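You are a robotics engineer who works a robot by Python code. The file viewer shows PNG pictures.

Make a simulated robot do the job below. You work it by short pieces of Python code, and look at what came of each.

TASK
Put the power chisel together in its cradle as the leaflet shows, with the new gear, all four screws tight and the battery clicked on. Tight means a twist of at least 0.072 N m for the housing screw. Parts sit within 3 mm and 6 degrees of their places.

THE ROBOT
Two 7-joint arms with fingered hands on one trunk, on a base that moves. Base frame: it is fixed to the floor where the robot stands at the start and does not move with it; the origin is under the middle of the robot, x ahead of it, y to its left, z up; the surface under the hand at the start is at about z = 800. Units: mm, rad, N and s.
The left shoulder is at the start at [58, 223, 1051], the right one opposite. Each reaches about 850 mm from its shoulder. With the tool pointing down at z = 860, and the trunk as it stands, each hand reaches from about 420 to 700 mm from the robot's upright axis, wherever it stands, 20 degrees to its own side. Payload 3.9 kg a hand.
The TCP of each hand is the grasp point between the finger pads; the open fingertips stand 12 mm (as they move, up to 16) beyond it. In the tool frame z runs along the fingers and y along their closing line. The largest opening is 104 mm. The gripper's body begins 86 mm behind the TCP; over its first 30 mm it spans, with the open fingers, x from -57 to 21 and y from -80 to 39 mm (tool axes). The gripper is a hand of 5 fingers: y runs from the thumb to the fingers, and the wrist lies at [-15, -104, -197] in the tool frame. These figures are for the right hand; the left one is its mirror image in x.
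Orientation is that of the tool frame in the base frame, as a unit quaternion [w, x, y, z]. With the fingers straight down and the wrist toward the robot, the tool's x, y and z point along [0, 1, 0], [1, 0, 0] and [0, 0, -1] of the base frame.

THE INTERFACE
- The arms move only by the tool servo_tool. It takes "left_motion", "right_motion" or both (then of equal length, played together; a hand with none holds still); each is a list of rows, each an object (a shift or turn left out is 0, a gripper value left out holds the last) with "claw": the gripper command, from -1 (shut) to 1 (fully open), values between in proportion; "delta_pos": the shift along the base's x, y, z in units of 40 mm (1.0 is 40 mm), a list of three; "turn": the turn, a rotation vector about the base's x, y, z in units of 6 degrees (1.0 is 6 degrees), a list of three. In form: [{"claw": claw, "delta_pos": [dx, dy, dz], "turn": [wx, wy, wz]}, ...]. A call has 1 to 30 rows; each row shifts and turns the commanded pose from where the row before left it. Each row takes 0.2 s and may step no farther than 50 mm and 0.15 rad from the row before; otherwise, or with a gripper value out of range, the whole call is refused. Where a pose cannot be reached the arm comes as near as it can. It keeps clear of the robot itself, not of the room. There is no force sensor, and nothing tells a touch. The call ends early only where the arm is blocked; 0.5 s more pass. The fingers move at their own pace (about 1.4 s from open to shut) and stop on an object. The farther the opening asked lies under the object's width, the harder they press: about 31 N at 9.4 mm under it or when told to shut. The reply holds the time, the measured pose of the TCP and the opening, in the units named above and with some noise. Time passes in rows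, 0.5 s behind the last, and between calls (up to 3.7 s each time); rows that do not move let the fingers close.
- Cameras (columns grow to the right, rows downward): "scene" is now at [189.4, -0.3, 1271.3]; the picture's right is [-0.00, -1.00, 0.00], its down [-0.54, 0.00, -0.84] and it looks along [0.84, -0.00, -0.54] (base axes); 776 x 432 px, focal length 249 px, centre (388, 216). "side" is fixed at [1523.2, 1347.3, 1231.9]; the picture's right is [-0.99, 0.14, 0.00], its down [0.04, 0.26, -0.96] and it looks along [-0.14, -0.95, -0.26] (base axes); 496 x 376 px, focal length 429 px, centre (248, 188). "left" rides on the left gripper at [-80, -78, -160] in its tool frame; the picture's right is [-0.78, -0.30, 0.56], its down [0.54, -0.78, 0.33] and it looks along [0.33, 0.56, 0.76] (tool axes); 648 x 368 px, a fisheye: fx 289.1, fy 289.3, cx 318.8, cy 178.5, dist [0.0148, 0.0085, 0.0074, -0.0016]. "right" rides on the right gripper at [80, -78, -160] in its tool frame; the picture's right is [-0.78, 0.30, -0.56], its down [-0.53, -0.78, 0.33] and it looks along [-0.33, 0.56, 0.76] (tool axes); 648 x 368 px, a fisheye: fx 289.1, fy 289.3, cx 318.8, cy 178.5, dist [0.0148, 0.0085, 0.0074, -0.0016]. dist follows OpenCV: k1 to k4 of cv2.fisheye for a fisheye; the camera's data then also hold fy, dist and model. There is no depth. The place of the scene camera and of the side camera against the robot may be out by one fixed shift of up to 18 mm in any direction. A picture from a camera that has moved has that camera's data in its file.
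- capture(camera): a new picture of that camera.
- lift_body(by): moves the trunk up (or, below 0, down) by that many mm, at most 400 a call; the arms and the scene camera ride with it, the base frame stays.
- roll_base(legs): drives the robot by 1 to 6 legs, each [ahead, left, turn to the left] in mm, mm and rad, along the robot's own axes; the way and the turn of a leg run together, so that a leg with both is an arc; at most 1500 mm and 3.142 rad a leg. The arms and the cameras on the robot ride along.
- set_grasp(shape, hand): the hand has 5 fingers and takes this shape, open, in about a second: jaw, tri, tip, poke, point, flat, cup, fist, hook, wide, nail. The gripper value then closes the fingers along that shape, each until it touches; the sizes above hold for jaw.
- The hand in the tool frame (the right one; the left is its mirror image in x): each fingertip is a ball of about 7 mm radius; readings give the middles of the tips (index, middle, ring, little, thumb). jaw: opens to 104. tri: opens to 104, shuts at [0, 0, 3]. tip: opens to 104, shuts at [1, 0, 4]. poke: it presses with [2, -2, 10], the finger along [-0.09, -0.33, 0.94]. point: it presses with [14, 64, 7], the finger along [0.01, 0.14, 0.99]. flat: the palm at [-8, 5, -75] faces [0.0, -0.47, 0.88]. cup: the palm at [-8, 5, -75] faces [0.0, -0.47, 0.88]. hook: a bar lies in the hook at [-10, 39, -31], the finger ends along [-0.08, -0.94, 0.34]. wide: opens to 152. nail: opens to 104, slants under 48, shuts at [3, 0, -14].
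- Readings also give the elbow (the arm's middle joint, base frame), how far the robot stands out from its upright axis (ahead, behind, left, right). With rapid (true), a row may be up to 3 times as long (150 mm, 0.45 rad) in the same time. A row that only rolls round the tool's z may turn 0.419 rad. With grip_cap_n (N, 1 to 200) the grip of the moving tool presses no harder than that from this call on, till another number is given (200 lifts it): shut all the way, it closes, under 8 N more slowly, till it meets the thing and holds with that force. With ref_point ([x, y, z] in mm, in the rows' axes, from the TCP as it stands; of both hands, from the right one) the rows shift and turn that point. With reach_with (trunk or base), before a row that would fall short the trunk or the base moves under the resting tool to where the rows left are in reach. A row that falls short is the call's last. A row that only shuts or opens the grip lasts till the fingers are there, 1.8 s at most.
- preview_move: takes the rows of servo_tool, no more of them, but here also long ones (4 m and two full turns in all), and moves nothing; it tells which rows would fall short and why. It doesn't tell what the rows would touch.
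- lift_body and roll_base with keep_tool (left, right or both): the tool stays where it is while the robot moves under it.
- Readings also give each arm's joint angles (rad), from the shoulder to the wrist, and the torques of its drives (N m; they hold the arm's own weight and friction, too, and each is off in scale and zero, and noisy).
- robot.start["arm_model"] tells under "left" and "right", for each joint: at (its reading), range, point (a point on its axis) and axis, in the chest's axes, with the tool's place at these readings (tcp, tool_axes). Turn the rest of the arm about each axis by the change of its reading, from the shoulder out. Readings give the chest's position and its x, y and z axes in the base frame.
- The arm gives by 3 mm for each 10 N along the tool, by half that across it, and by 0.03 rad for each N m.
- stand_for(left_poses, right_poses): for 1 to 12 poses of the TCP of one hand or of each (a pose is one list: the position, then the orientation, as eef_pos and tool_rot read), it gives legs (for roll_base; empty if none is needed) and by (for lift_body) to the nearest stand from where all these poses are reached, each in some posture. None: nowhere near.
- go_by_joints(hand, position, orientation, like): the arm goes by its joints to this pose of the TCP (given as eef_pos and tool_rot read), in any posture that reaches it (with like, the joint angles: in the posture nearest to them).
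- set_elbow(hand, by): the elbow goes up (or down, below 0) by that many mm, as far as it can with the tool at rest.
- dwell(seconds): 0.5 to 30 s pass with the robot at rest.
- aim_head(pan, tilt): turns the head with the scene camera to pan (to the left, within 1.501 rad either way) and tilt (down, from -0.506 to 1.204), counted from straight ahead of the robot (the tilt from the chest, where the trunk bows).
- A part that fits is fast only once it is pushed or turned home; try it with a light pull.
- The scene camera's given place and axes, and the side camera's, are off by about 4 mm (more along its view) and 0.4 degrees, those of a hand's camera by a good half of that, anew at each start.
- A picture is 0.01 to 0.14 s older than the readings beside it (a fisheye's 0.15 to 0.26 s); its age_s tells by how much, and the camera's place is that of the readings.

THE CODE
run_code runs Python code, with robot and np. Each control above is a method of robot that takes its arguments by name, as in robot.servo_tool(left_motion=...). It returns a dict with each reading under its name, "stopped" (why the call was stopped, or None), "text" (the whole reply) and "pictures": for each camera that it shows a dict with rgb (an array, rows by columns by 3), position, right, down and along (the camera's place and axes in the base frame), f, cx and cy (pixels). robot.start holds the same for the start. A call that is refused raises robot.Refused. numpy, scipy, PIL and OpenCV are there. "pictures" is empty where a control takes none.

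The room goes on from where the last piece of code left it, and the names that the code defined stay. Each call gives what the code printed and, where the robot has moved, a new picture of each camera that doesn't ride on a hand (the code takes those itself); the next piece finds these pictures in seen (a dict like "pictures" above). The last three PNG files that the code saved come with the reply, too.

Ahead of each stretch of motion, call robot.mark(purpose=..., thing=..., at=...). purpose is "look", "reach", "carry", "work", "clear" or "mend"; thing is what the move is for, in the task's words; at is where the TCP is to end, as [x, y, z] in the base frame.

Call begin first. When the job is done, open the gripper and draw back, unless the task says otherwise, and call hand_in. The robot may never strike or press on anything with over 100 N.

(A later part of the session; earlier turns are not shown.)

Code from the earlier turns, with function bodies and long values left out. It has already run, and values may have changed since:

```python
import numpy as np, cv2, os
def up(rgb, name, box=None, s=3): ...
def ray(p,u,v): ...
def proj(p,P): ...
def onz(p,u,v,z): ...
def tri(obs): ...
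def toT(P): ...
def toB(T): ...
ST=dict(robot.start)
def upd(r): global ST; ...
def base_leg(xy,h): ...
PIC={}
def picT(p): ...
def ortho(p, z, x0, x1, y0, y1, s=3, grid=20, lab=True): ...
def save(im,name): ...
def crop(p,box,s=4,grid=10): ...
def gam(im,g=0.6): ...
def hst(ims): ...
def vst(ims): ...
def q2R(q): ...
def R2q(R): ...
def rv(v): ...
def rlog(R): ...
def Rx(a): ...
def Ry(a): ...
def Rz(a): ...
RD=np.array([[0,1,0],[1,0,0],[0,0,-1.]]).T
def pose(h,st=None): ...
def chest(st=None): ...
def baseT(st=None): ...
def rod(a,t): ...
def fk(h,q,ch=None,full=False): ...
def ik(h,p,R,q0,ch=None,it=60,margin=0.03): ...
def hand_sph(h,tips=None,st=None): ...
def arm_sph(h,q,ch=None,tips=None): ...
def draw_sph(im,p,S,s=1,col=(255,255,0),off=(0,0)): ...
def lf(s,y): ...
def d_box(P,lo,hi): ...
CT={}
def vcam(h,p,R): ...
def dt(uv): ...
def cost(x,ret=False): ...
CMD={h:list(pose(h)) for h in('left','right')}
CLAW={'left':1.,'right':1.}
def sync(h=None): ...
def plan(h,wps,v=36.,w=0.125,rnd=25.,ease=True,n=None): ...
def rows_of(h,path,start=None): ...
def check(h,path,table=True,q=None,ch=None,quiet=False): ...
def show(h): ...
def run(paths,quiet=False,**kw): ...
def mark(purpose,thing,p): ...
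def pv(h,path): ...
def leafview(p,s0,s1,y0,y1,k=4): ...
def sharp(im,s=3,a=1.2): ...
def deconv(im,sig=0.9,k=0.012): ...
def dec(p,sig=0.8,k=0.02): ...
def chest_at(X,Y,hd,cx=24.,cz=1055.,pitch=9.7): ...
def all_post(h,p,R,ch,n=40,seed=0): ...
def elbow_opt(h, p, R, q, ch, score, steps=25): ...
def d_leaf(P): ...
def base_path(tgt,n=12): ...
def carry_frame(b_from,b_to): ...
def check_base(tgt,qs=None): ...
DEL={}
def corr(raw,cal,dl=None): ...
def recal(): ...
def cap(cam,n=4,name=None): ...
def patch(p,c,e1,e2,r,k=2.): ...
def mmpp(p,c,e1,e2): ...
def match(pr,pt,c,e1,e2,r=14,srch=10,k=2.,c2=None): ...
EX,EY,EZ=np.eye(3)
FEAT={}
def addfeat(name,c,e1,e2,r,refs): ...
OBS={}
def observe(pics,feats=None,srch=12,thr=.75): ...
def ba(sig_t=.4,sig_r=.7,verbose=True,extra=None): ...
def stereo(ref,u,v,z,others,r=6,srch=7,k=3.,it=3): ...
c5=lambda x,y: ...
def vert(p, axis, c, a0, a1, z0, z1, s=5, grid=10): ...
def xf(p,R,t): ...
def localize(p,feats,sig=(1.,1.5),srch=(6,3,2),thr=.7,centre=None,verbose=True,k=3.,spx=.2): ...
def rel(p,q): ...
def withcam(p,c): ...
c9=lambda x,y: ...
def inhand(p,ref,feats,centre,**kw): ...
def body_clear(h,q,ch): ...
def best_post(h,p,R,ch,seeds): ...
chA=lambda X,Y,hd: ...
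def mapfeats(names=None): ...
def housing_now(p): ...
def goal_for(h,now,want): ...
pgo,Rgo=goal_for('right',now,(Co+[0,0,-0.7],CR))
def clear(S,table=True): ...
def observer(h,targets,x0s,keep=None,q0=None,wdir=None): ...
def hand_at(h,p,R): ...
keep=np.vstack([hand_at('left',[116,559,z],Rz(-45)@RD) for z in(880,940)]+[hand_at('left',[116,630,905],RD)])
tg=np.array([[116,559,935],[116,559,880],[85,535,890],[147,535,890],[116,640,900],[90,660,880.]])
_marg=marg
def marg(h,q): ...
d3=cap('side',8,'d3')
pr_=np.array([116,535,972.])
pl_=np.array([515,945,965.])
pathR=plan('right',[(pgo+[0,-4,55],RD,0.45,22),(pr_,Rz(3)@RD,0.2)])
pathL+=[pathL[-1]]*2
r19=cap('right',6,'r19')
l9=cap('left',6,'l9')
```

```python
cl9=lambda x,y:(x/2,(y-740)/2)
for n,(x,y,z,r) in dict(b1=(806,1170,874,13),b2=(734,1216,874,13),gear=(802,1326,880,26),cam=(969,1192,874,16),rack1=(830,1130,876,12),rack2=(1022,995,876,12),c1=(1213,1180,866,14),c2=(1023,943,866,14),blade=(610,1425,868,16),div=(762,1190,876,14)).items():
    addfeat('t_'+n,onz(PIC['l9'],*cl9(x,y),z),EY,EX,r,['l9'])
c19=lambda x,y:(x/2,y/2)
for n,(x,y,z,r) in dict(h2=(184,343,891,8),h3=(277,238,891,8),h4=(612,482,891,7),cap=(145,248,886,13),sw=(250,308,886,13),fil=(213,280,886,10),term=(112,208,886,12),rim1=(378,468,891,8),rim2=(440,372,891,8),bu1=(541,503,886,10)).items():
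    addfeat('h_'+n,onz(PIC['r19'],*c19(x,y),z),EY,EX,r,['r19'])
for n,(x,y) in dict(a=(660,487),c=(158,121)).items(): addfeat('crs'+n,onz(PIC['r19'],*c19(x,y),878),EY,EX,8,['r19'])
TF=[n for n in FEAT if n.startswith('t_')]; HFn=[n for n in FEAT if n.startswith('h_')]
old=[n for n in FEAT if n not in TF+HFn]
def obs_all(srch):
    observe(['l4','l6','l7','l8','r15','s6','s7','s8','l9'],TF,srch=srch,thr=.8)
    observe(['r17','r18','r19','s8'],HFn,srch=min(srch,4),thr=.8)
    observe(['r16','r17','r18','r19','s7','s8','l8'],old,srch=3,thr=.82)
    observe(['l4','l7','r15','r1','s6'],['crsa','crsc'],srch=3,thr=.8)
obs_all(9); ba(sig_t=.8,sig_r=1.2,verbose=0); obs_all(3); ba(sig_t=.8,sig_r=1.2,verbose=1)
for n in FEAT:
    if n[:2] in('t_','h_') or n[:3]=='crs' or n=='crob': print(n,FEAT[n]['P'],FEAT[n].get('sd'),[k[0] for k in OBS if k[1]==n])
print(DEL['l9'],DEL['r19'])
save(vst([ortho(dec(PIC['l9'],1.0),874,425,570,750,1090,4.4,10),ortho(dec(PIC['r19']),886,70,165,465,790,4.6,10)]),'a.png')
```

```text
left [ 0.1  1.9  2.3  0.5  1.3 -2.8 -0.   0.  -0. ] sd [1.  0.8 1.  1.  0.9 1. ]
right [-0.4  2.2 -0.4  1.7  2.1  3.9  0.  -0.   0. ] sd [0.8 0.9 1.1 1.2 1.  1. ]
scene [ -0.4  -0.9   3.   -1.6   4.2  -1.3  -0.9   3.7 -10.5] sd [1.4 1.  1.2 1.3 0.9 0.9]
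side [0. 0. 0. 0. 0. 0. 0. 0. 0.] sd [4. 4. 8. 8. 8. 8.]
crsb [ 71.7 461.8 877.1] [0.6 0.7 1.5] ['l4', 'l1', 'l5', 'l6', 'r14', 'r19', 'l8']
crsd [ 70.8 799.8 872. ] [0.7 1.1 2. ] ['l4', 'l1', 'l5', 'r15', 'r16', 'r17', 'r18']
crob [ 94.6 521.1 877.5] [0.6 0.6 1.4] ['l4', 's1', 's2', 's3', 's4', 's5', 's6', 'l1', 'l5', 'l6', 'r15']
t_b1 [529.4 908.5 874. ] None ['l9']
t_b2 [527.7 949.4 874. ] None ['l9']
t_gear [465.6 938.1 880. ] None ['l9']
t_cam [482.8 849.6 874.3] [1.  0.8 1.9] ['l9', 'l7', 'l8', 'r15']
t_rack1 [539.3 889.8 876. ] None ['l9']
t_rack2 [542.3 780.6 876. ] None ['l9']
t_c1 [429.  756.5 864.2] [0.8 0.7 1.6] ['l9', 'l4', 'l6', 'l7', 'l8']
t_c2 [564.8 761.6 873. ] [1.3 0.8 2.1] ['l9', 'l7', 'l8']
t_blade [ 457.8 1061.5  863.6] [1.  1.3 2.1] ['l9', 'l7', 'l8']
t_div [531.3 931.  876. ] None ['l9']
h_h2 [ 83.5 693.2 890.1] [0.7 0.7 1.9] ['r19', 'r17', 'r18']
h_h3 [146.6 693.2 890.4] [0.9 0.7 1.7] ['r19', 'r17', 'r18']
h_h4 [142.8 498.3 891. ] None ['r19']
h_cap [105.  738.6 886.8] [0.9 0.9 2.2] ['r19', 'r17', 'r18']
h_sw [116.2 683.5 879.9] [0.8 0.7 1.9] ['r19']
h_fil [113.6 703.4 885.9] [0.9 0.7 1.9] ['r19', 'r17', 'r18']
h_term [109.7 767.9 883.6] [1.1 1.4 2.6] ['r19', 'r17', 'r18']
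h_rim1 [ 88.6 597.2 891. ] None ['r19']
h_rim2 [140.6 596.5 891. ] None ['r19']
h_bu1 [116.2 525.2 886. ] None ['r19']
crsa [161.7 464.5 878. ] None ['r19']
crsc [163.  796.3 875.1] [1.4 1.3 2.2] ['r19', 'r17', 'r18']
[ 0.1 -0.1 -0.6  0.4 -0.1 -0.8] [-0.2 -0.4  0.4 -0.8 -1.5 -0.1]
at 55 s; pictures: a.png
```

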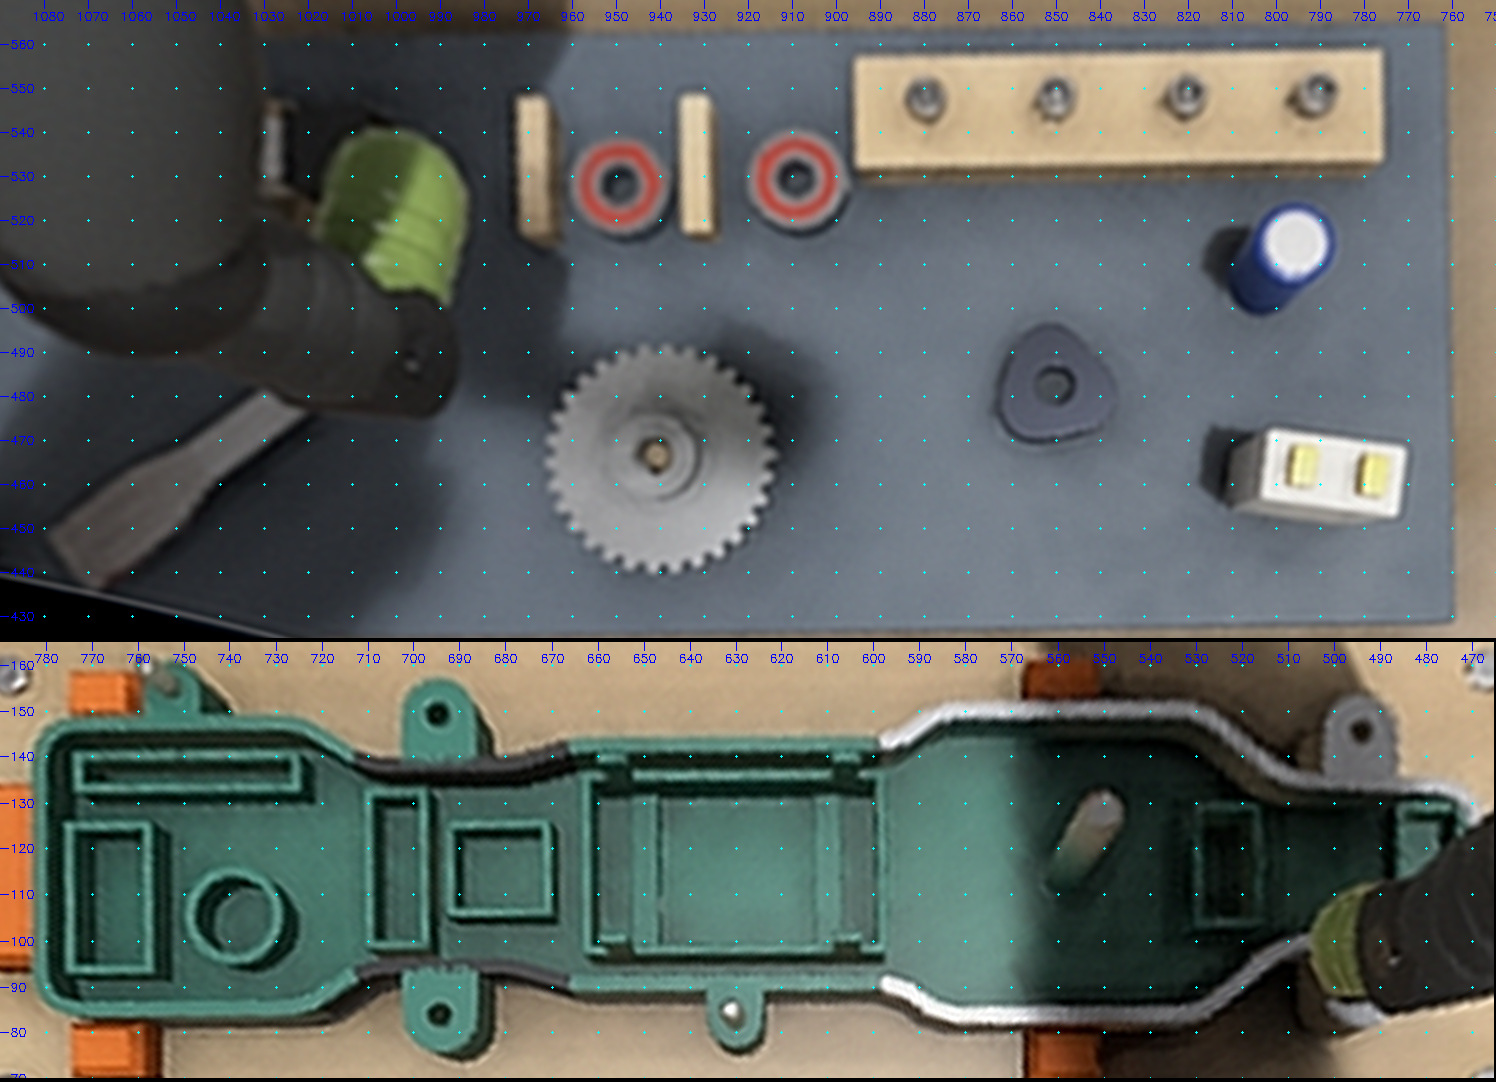

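```python
for n in('crsd','crsc','t_blade','t_c2','h_sw'):
    FEAT.pop(n,None)
    for k in [k for k in OBS if k[1]==n]: OBS.pop(k)
ba(sig_t=.8,sig_r=1.2,verbose=1)
def tips_w(h,p=None,R=None):
    if p is None: p,R=pose(h)
    return p+np.array(ST[h+'_fingertips'])@R.T
def tool_from_cam(c,h):
    M=np.stack([c['right'],c['down'],c['along']],1); R=M@CT[h][1].T; return c['position']-R@CT[h][0],R
for h,k in(('left','l9'),('right','r19')):
    CT[h]=(CT[h][0],np.mean([pose(h,PIC[j]['st'])[1].T@np.stack([PIC[j][a] for a in('right','down','along')],1) for j in PIC if j[0]==h[0] and 'st' in PIC[j]],0))
    u,_,vt=np.linalg.svd(CT[h][1]); CT[h]=(CT[h][0],u@vt)
    offs=np.array([pose(h,PIC[j]['st'])[1].T@(PIC[j]['position']-pose(h,PIC[j]['st'])[0]) for j in PIC if j[0]==h[0] and 'st' in PIC[j]])
    print(h,len(offs),offs.mean(0),offs.std(0),CT[h][1].round(4).tolist())
im=crop(dec(PIC['l9'],1.),(250,130,400,320),5,0); T=tips_w('left',*tool_from_cam(PIC['l9'],'left'))
draw_sph(im,PIC['l9'],np.c_[T[[0,4]],[7,7]],5,off=(250,130))
d4=cap('side',6,'d4')
save(hst([im,gam(crop(d4,(110,140,190,215),10,0)),]),'a.png')
```

```text
left [ 0.2  1.7  2.3  0.3  1.  -2.4 -0.   0.  -0. ] sd [1.  0.8 1.  1.1 1.  1. ]
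right [-0.6  2.4 -0.3  2.4  2.4  4.   0.  -0.   0. ] sd [0.8 0.9 1.1 1.2 1.  1. ]
scene [ -0.3  -0.9   2.9  -1.5   4.1  -1.2  -0.9   3.8 -10.7] sd [1.4 1.  1.2 1.3 0.9 0.9]
side [0. 0. 0. 0. 0. 0. 0. 0. 0.] sd [4. 4. 8. 8. 8. 8.]
left 7 [ -79.8  -78.  -157.9] [0.3 0.8 0.7] [[-0.7781, 0.5327, 0.3328], [-0.2945, -0.7774, 0.5558], [0.5548, 0.3345, 0.7618]]
right 20 [  78.9  -79.5 -159. ] [0.7 0.6 0.9] [[-0.7778, -0.5318, -0.3349], [0.2912, -0.7772, 0.5577], [-0.5569, 0.3363, 0.7594]]
at 55 s; pictures: a.png
```

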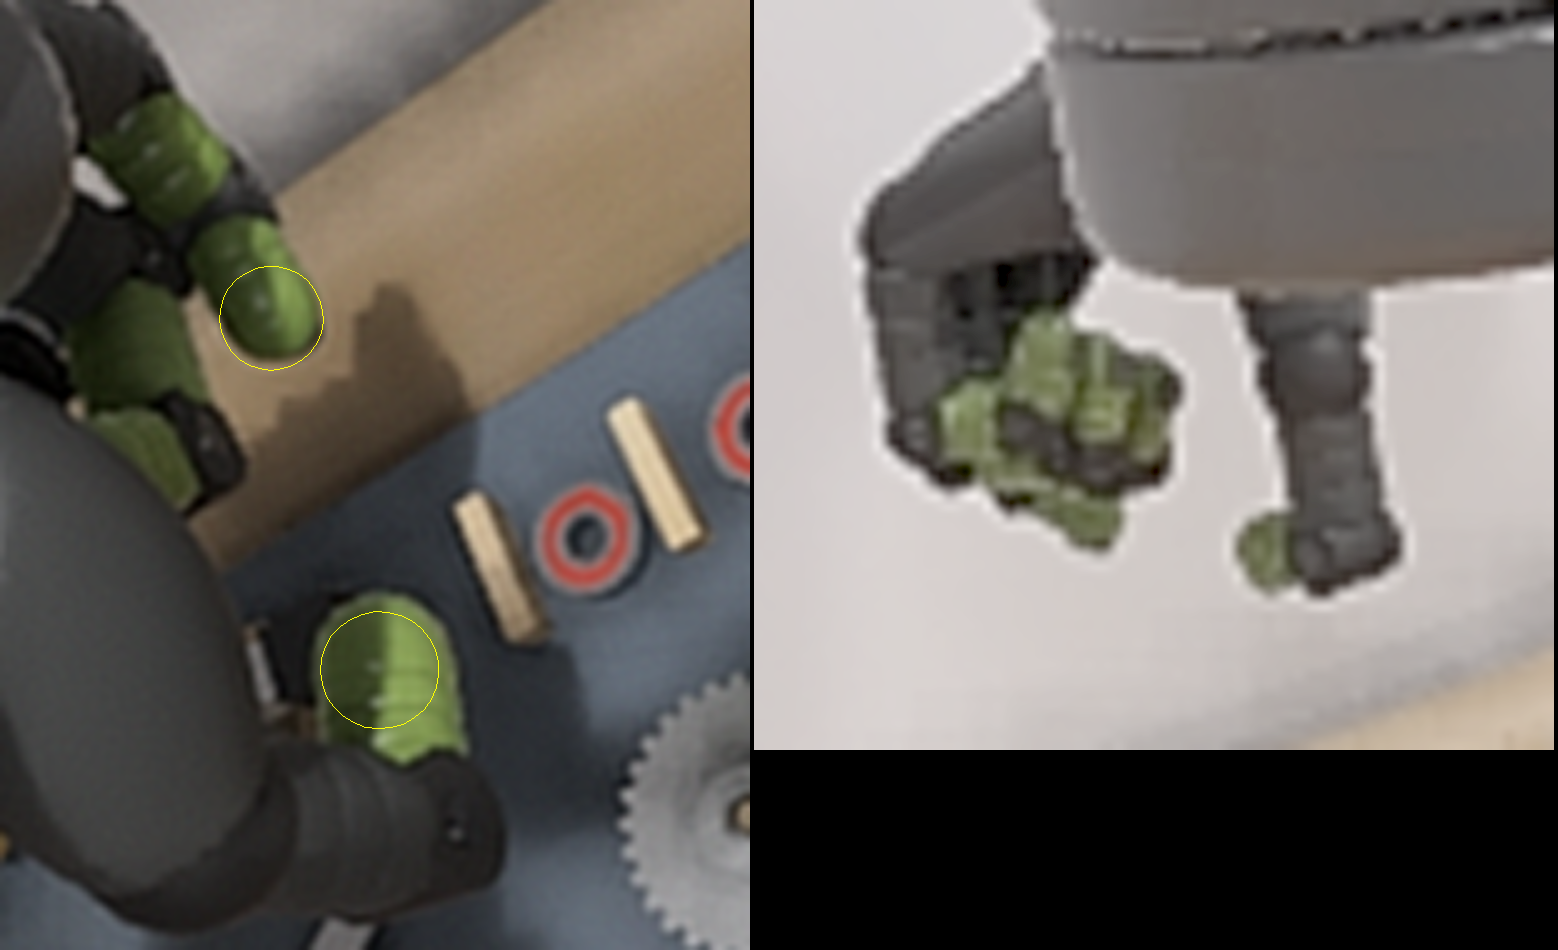

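```python
CT['left']=(np.array([-79.8,-78,-158.2]),CT['left'][1]); CT['right']=(np.array([79.,-79.3,-159.]),CT['right'][1])
def cmd_for(h,pic,p,R):
    pt,Rt=tool_from_cam(pic,h); return CMD[h][0]+(np.array(p)-pt), R@Rt.T@CMD[h][1]
def claw(op): return float(np.clip(op/52.-1,-1,1))
print(tool_from_cam(PIC['l9'],'left')[0]-CMD['left'][0],tool_from_cam(PIC['r19'],'right')[0]-CMD['right'][0])
ZY=867.
Rb1=Rz(15)@RD; mid=np.array([-1.7,-0.6,-14.1])
b1=onz(PIC['l9'],*cl9(806,1170),874); print(b1)
ph,Rh_=cmd_for('left',PIC['l9'],np.r_[b1[:2],ZY+22]-Rb1@mid,Rb1)
pathL=plan('left',[(ph+[0,0,22],Rh_,claw(32)),(ph,Rh_,claw(32),14)],v=30); pathL+=[pathL[-1]]*2
pO=np.array([165,428,922.]); RO=rv(np.radians([-1,-40,25]))@RD
pathR=plan('right',[([135,470,972],rv(np.radians([0,-15,10]))@RD,-0.3),(pO,RO,-0.9)],v=25,w=.1)
check('left',pathL); check('right',pathR); r=pv('right',pathR)
```

```text
[-1.  -0.3 -0.3] [ 0.3 -1.6  0.1]
[529.4 908.3 874. ]
left 8 rows; ik err 0.0 q [ 69.  50. -78.  66.  43. -67.  77.] {'table': (21.0, 0, 5)}
right 10 rows; ik err 0.0 q [  96.   39. -139.   82. -112.  -35. -164.] {'leaf': (27.0, 8, 9), 'cradle': (23.0, 16, 7), 'table': (28.0, 16, 9)}
every row is in reach
at 55 s; pictures: scene, side
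```

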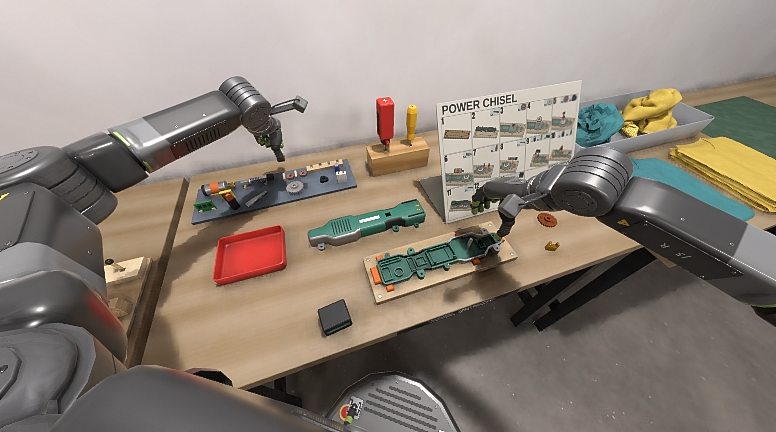

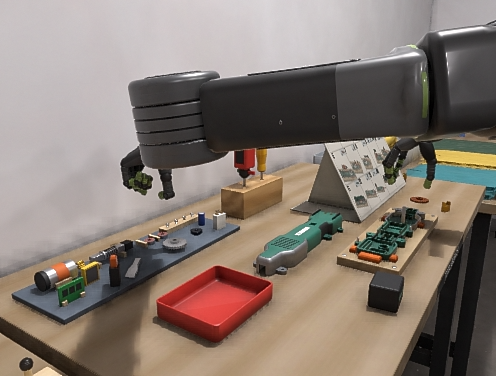

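```python
mark('reach','bearing',ph)
pathR+=[pathR[-1]]*2
r=run({'right':pathR,'left':pathL})
print(ST['left_fingertips'])
r20=cap('right',6,'r20'); l10=cap('left',6,'l10')
def tfeats(names): return [(PIC[FEAT[n]['ref']],FEAT[n]['P'],FEAT[n]['e1'],FEAT[n]['e2'],FEAT[n]['r']) for n in names]
for n,(x,y,z,r_) in dict(b1=(806,1170,874,12),cam=(969,1192,874,15),rack1=(830,1130,876,10),rack2=(1022,995,876,10),c1=(1213,1180,866,14),c2=(1023,943,866,14),div=(762,1190,876,12)).items():
    s=stereo('l9',*cl9(x,y),z,['l10','l7','r15'],r=r_,srch=4); print(n,s and (s[0],s[1],s[2],list(s[3])))
save(vst([crop(r20,(0,0,648,368),2,0),crop(l10,(200,60,648,368),2.5,0)]),'a.png')
```

```text
right at [164.1 428.7 919.9] rot [ -0.9 -40.   25.2] err [-0.9  0.7 -2.1] [0.05, 0.0, 0.24] open 5.6 q [  91.   43. -129.   83. -123.  -29. -159.] elbow [-266.  358. 1199.] t 58.3
left at [531.3 909.3 875.6] rot [-0.3 -0.1 15.2] err [ 0.7 -1.1  0.4] [-0.08, -0.0, 0.18] open 33.0 q [ 69.  51. -78.  67.  43. -68.  77.] elbow [ 219. 1117. 1132.] t 58.3
[[-2.2, 24.2, -13.9], [9.1, -3.8, -46.7], [25.0, -7.0, -55.4], [36.1, -8.4, -61.5], [-2.2, -24.2, -15.3]]
b1 None
cam (array([482.8, 849.1, 874.3]), [0.81, 0.77], np.float64(1.3), ['l9', 'l7', 'r15'])
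rack1 (array([538.3, 889.1, 880.5]), [0.92], np.float64(1.2), ['l9', 'l10'])
rack2 (array([537.8, 784.7, 888.3]), [0.97], np.float64(1.6), ['l9', 'l10'])
c1 (array([428.6, 757.3, 865.3]), [0.81, 0.67], np.float64(1.2), ['l9', 'l7', 'r15'])
c2 (array([566. , 761.6, 871.9]), [0.92, 0.95], np.float64(1.9), ['l9', 'l10', 'l7'])
div (array([529.7, 930.2, 877.6]), [0.72], np.float64(1.2), ['l9', 'l10'])
at 58 s; pictures: scene, side, a.png
```

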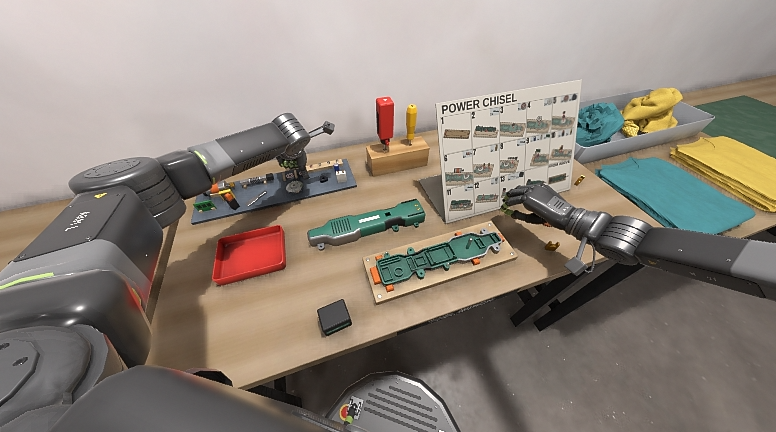

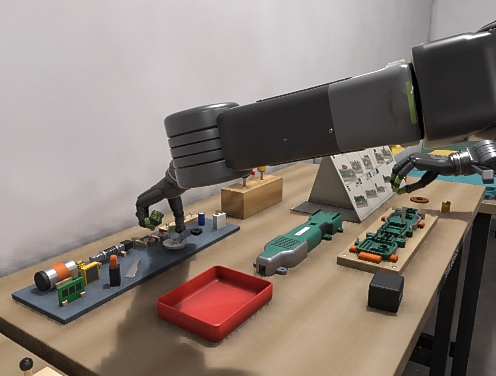

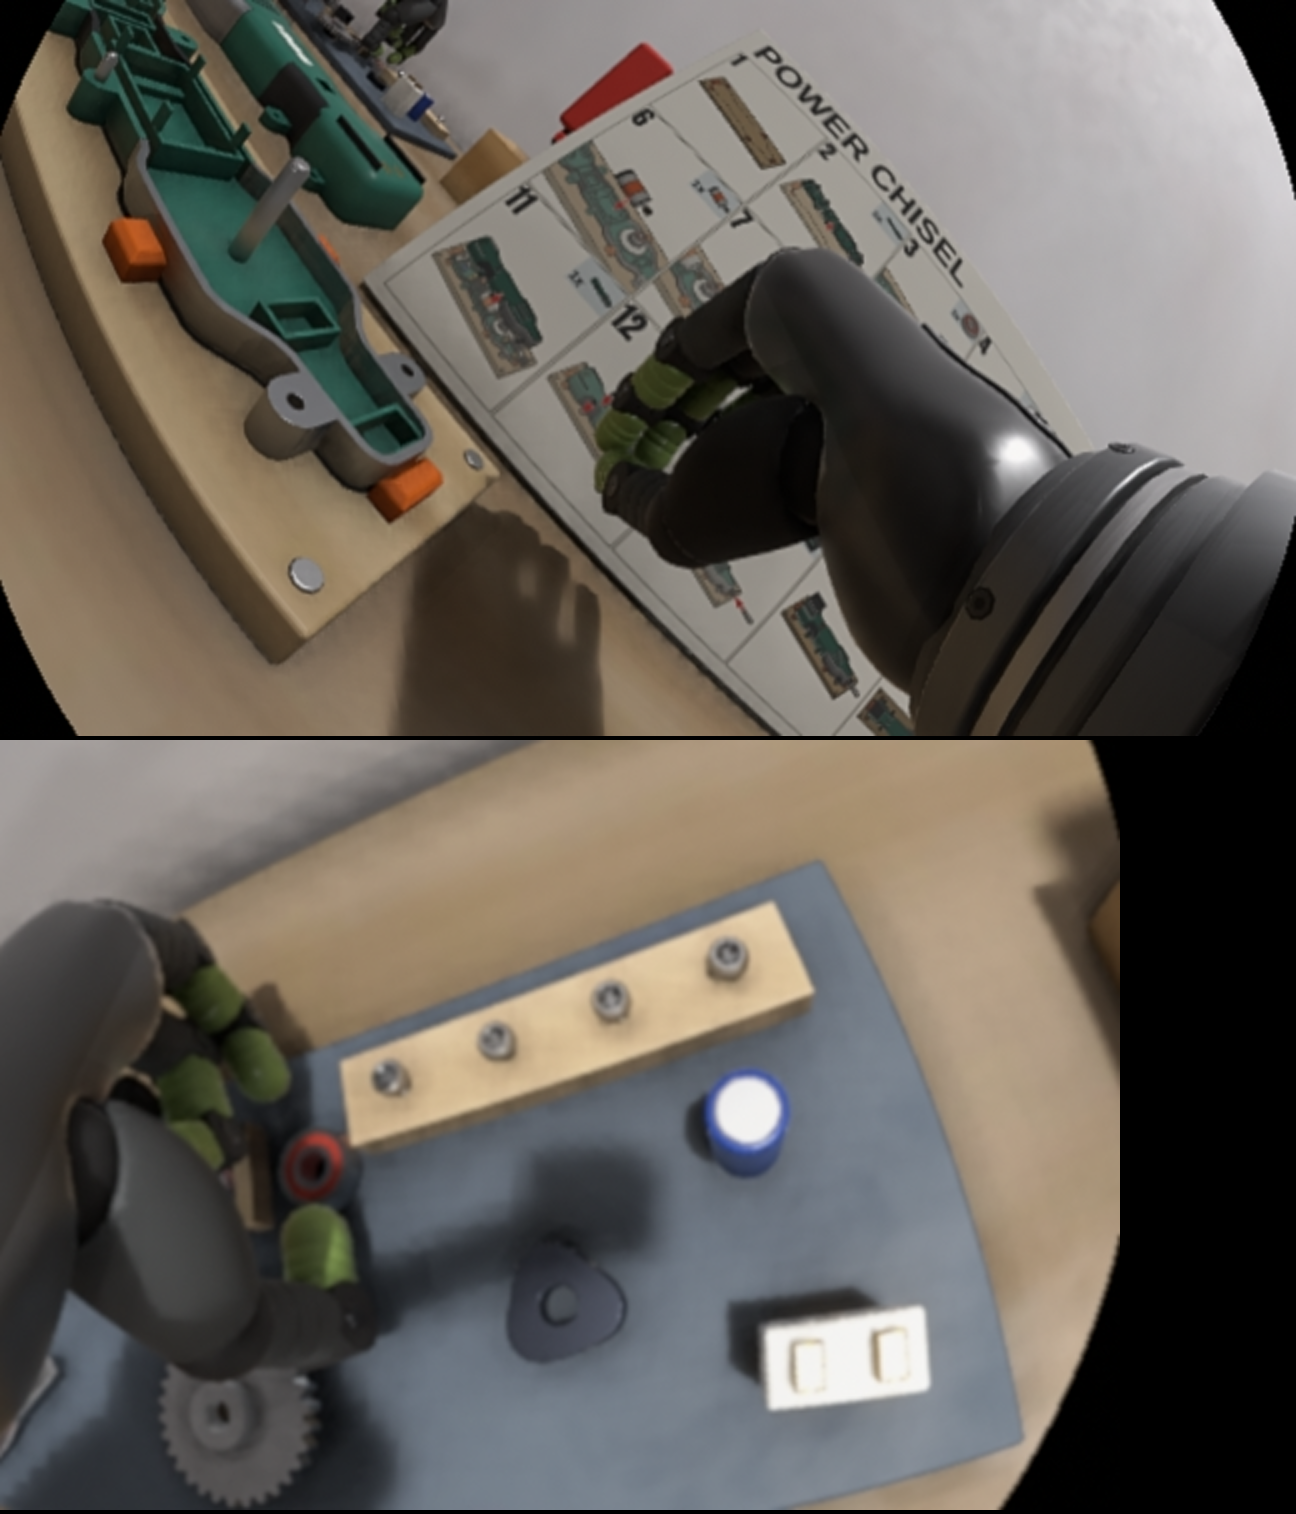

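```python
cl10=lambda x,y:(200+x/2.5,60+(y-740)/2.5)
for n in [n for n in FEAT if n.startswith('t_')]:
    FEAT.pop(n)
    for k in [k for k in OBS if k[1]==n]: OBS.pop(k)
for n,(x,y,z,r_) in dict(b1=(313,1166,874,10),cam=(560,1305,874,15),rack1=(352,1146,877,7),rack2=(813,993,877,7),rack3=(774,902,877,7),rack4=(340,1062,877,7),c1=(1022,1438,867,10),c2=(821,860,867,10),cap=(747,1110,895,9),term=(845,1358,897,18),s1=(391,1077,884,6),s2=(497,1040,884,6),s3=(611,1000,884,6),s4=(727,957,884,6),gear=(240,1420,882,27)).items():
    addfeat('t_'+n,onz(PIC['l10'],*cl10(x,y),z),EY,EX,r_,['l10'])
TF=[n for n in FEAT if n.startswith('t_')]
for srch in(7,3):
    observe(['l9','l7','l8','r15','l4','s8'],TF,srch=srch,thr=.7); observe(['r20'],[n for n in FEAT if n[:2] in('lf','t1','t2','h_','cr')],srch=4,thr=.8); ba(sig_t=.8,sig_r=1.2,verbose=0)
for n in TF: print(n,FEAT[n]['P'],FEAT[n].get('sd'),[k[0] for k in OBS if k[1]==n])
print(DEL['l9'],DEL['l10'],DEL['r20'],[k[1] for k in OBS if k[0]=='r20'])
pt,Rt=tool_from_cam(PIC['l10'],'left'); print(pt-CMD['left'][0],tips_w('left',pt,Rt)[[0,4]])
save(vst([ortho(dec(PIC[k],1.0),874,430,570,760,980,5,10) for k in('l9','l10')]),'a.png')
```

```text
t_b1 [531.4 909.5 874. ] None ['l10']
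t_cam [484.3 850.3 874. ] None ['l10']
t_rack1 [531.9 894.4 880.4] [1.1 0.9 1.8] ['l10', 'l9']
t_rack2 [533.9 778.2 878.7] [1.4 1.  3.1] ['l10', 'l9']
t_rack3 [558.  777.9 878.7] [1.8 1.  3.1] ['l10', 'l9']
t_rack4 [555.9 895.3 880. ] [1.2 0.9 1.9] ['l10', 'l9']
t_c2 [572.7 757.6 863.1] [2.5 1.6 4.3] ['l10', 'l9']
t_cap [509.7 802.2 896.6] [1.  0.7 2. ] ['l10', 'l9']
t_term [462.1 796.2 902. ] [0.7 0.6 1.4] ['l10', 'l9', 'l7', 'l8', 'r15']
t_s1 [545.1 879.3 884.4] [1.1 0.9 1.8] ['l10', 'l9']
t_s2 [546.4 851.4 882.7] [1.2 0.7 1.9] ['l10', 'l9']
t_s3 [546.  822.6 884. ] [1.2 0.7 2.1] ['l10', 'l9']
t_s4 [546.4 794.4 884.3] [1.4 0.8 2.5] ['l10', 'l9']
[ 1.6  0.3 -0.5  0.1 -0.6  0.4] [-0.6 -0.1  1.1  0.   0.1 -0.2] [-0.3 -0.3  1.  -0.1 -0.5 -0.3] ['lfn00', 'lfp00', 'lfn01', 'lfp01', 'lfn02', 'lfp02', 'lfn10', 'lfp10', 'lfn11', 'lfn12', 'lfp32', 't1', 't2']
[-0.  -0.5  2.5] [[554.4 914.2 891.6]
 [507.7 901.5 893. ]]
at 58 s; pictures: a.png
```

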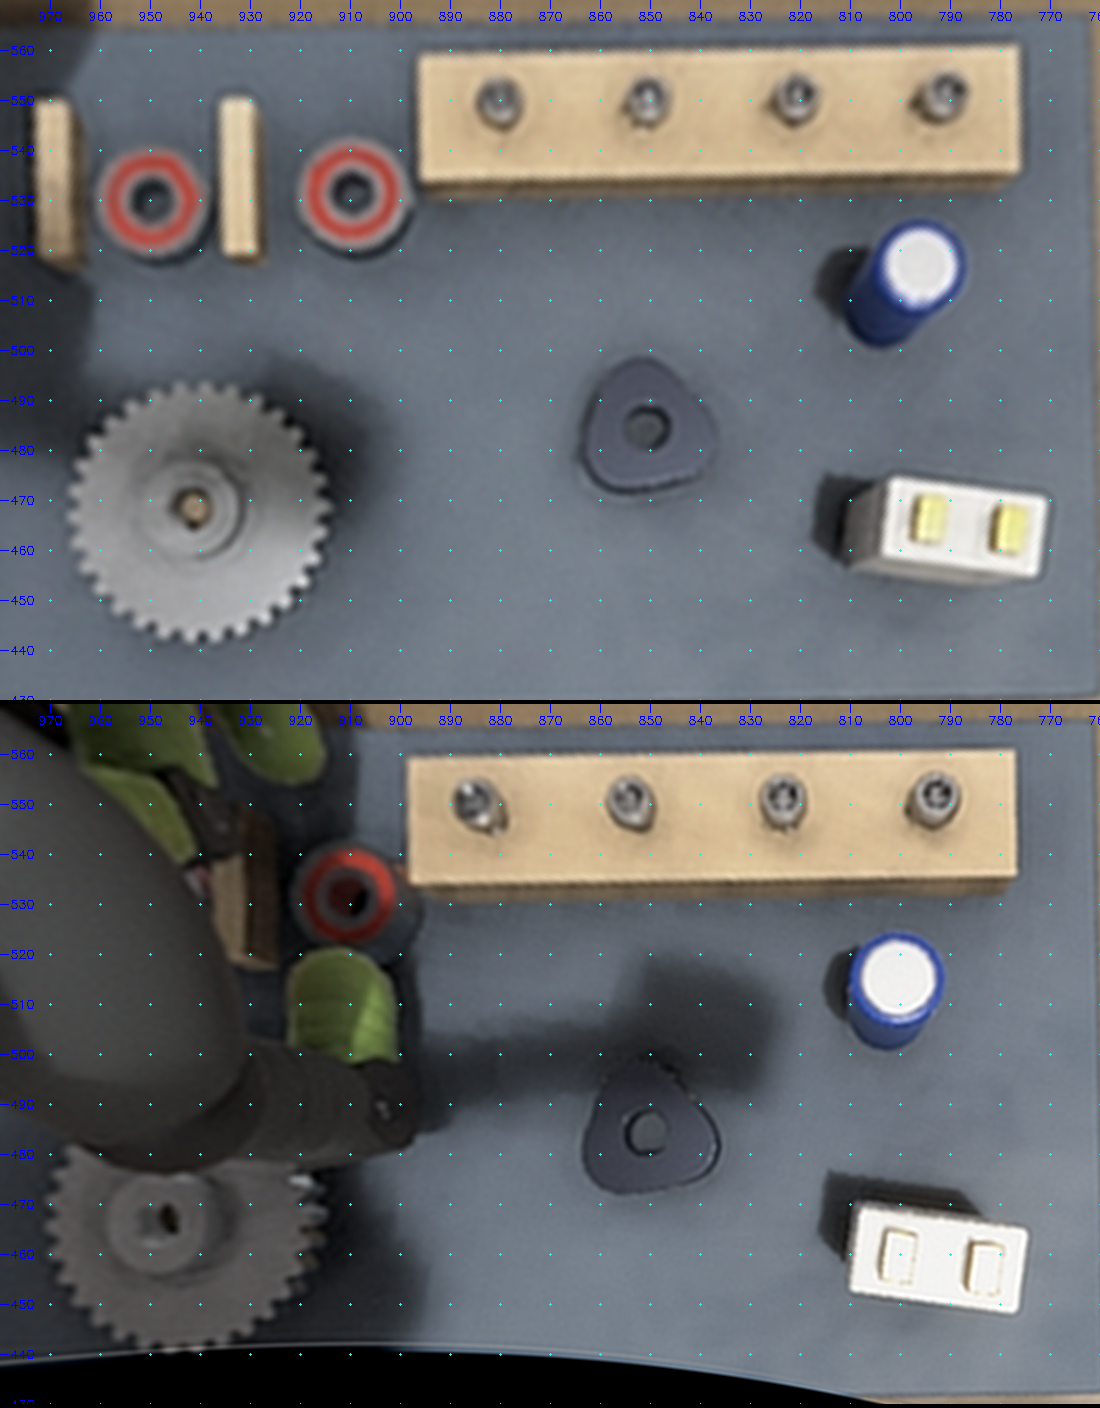

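```python
ZY=867.5
pg1,Rg1=cmd_for('left',PIC['l10'],np.array([531.3,909.6,ZY+5.5])-Rb1@np.array([-2,-0.3,-14.3]),Rb1)
c32=claw(32)
mark('reach','bearing',pg1)
r=run({'left':[(pg1+[0,0,z],Rg1,c32) for z in(13,7,3,0,0,0)]})
print(ST['left_fingertips'])
l11=cap('left',3,'l11'); q=localize(l11,tfeats([n for n in TF if n not in('t_b1','t_gear')]),srch=(4,2)); pt,Rt=tool_from_cam(q,'left'); print(pt-CMD['left'][0],tips_w('left',pt,Rt)[[0,4]])
save(crop(dec(l11,1.),(250,130,400,320),5,0),'a.png')
```

```text
left at [531.1 910.2 861.5] rot [-0.1 -0.6 14.8] err [ 0.  -1.9  5.3] [-0.08, -0.47, -0.06] open 33.3 q [ 67.  50. -78.  66.  41. -66.  78.] elbow [ 219. 1116. 1122.] t 59.7
[[-1.9, 22.5, -14.0], [9.1, -3.8, -46.7], [25.0, -7.0, -55.4], [36.1, -8.4, -61.5], [-0.9, -23.8, -15.5]]
localize 12 of 12 med 0.13 max 0.48 shift [0.  0.7 1.2] mrad [0.2 0.4 0.3]
[ 0.2 -1.3  7.2] [[553.4 914.6 877.7]
 [508.4 903.8 878.7]]
at 60 s; pictures: scene, side, a.png
```

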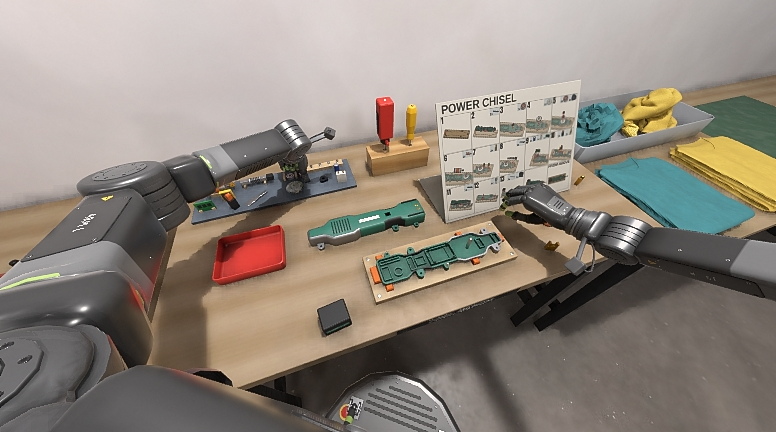

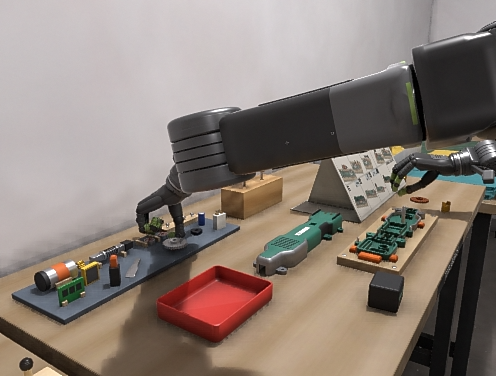

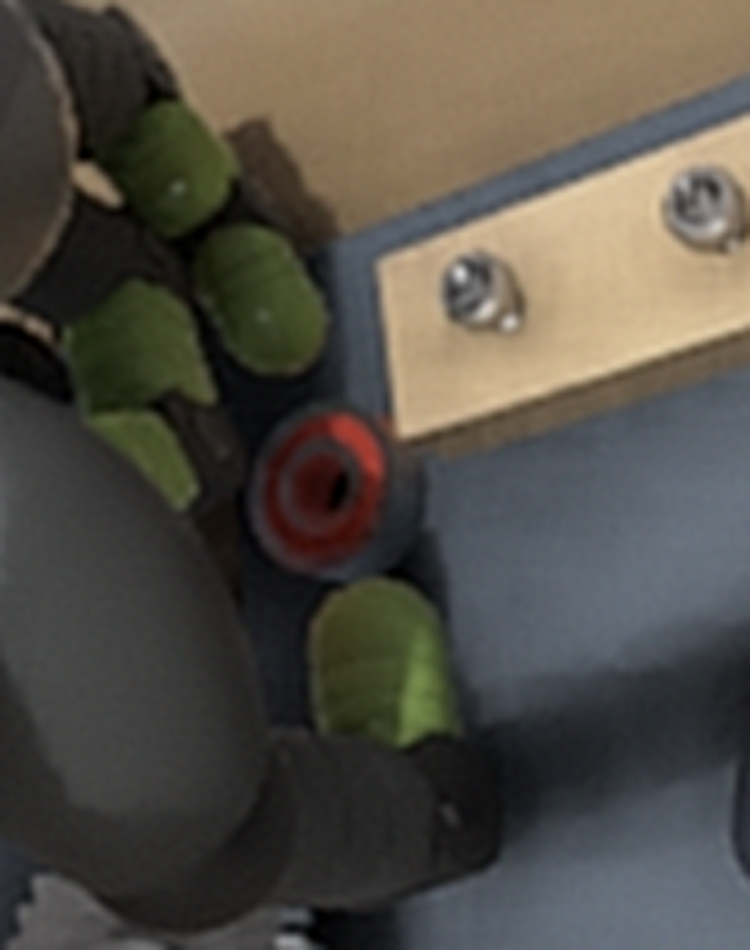

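```python
pg1=pg1+[0,0.3,3.6]
mark('reach','bearing',pg1)
r=run({'left':[(pg1,Rg1,c32),(pg1,Rg1,-1)]},grip_cap_n=5)
print(ST['left_fingertips'])
l12=cap('left',3,'l12')
save(crop(dec(l12,1.),(250,130,400,320),5,0),'a.png')
```

```text
left at [530.8 910.2 862.9] rot [ 0.2 -0.2 14.6] err [-0.3 -2.2  3.1] [0.16, -0.07, -0.22] open 22.5 q [ 67.  50. -78.  66.  41. -66.  77.] elbow [ 219. 1115. 1125.] t 60.6
[[-3.5, 17.4, -14.3], [10.0, -3.6, -48.3], [25.0, -7.0, -55.4], [36.1, -8.4, -61.5], [-1.7, -19.4, -15.2]]
at 61 s; pictures: scene, side, a.png
```

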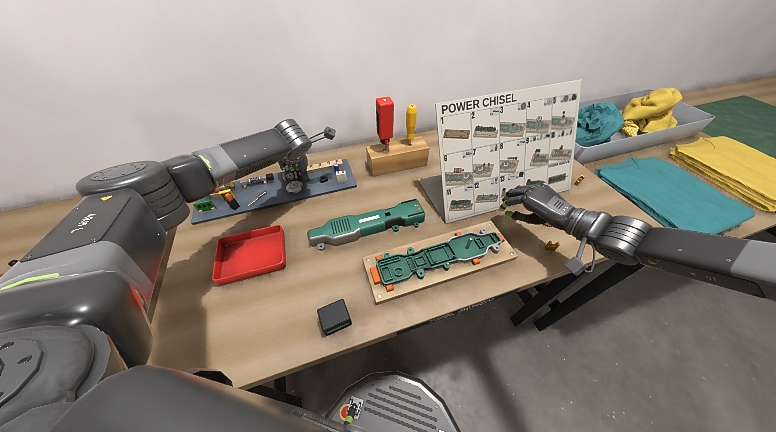

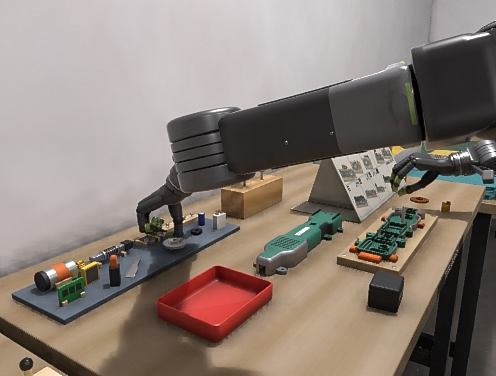

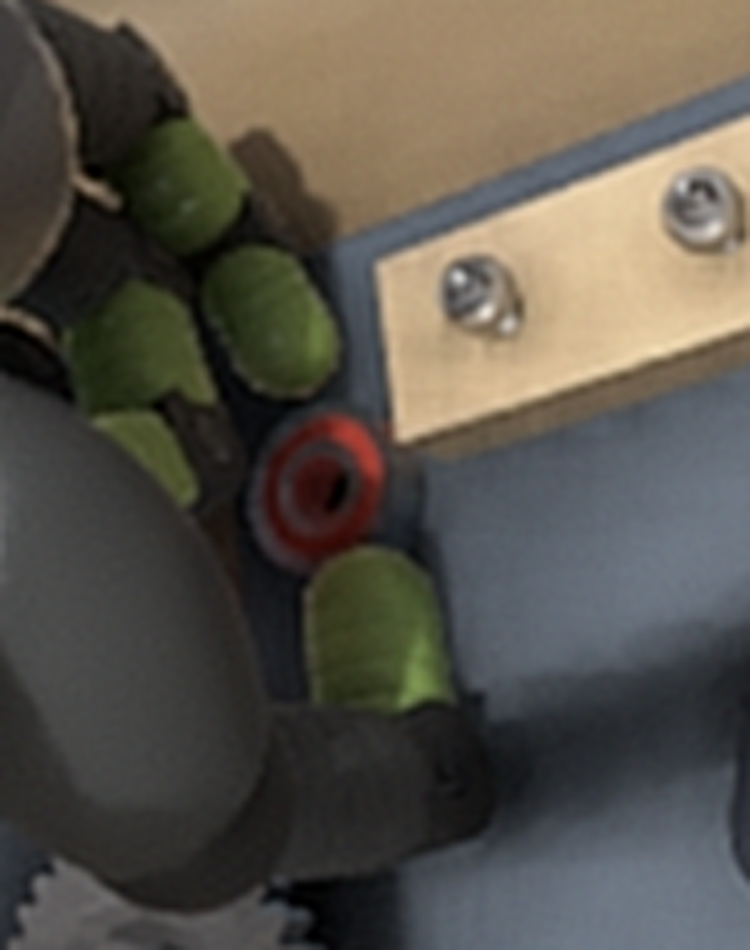

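```python
mark('carry','bearing',pg1+[0,0,32])
r=run({'left':[(pg1+[0,0,z],Rg1,-1) for z in(0,8,16,24,32,32)]})
print(ST['left_fingertips'])
l13=cap('left',4,'l13'); d5=cap('side',4,'d5')
save(hst([crop(dec(l13,1.),(250,130,400,320),5,0),gam(crop(d5,(125,190,205,260),9,0))]),'a.png')
```

```text
left at [528.7 911.1 892.9] rot [ 0.3 -0.1 14.6] err [-2.4 -1.3  1.1] [0.3, 0.01, -0.22] open 15.1 q [ 70.  52. -76.  69.  43. -70.  76.] elbow [ 222. 1123. 1136.] t 62.0
[[-3.1, 13.5, -14.6], [9.0, -3.1, -55.5], [25.0, -6.8, -63.7], [36.6, -6.8, -68.2], [-2.9, -16.4, -15.0]]
at 62 s; pictures: scene, side, a.png
```

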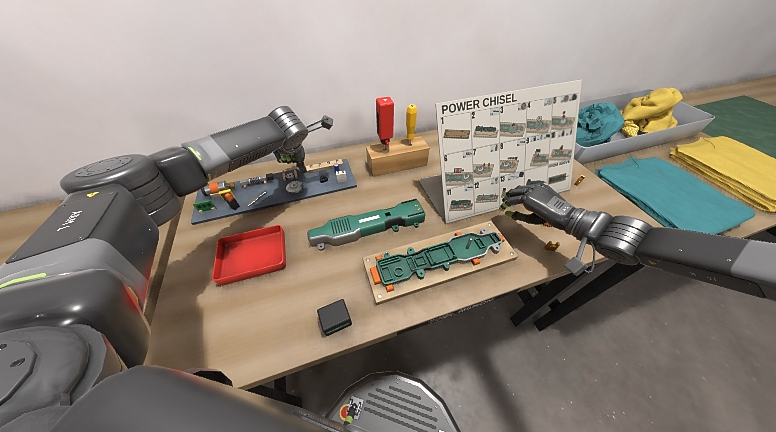

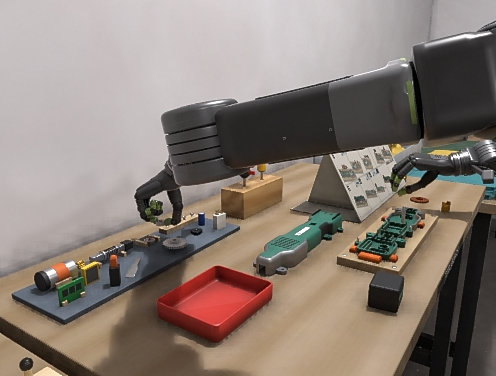

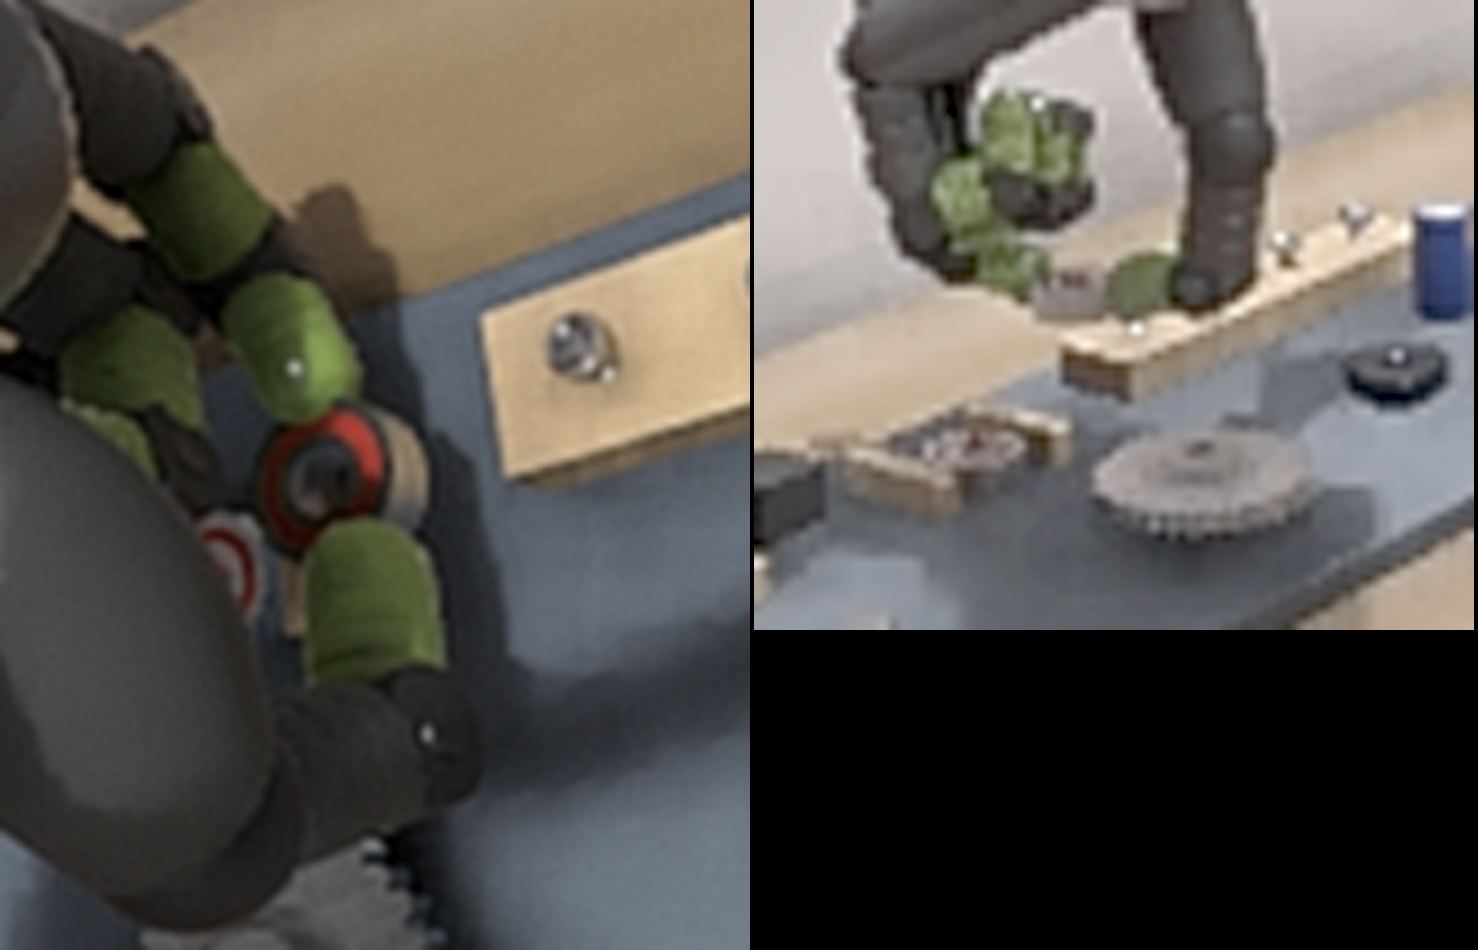

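```python
save(hst([gam(crop(dec(PIC['r19']),(225,205,325,285),8,10),.6),gam(crop(dec(PIC['r20']),(105,65,225,245),6,10),.7)]),'a.png')
```

```text
at 62 s; pictures: a.png
```

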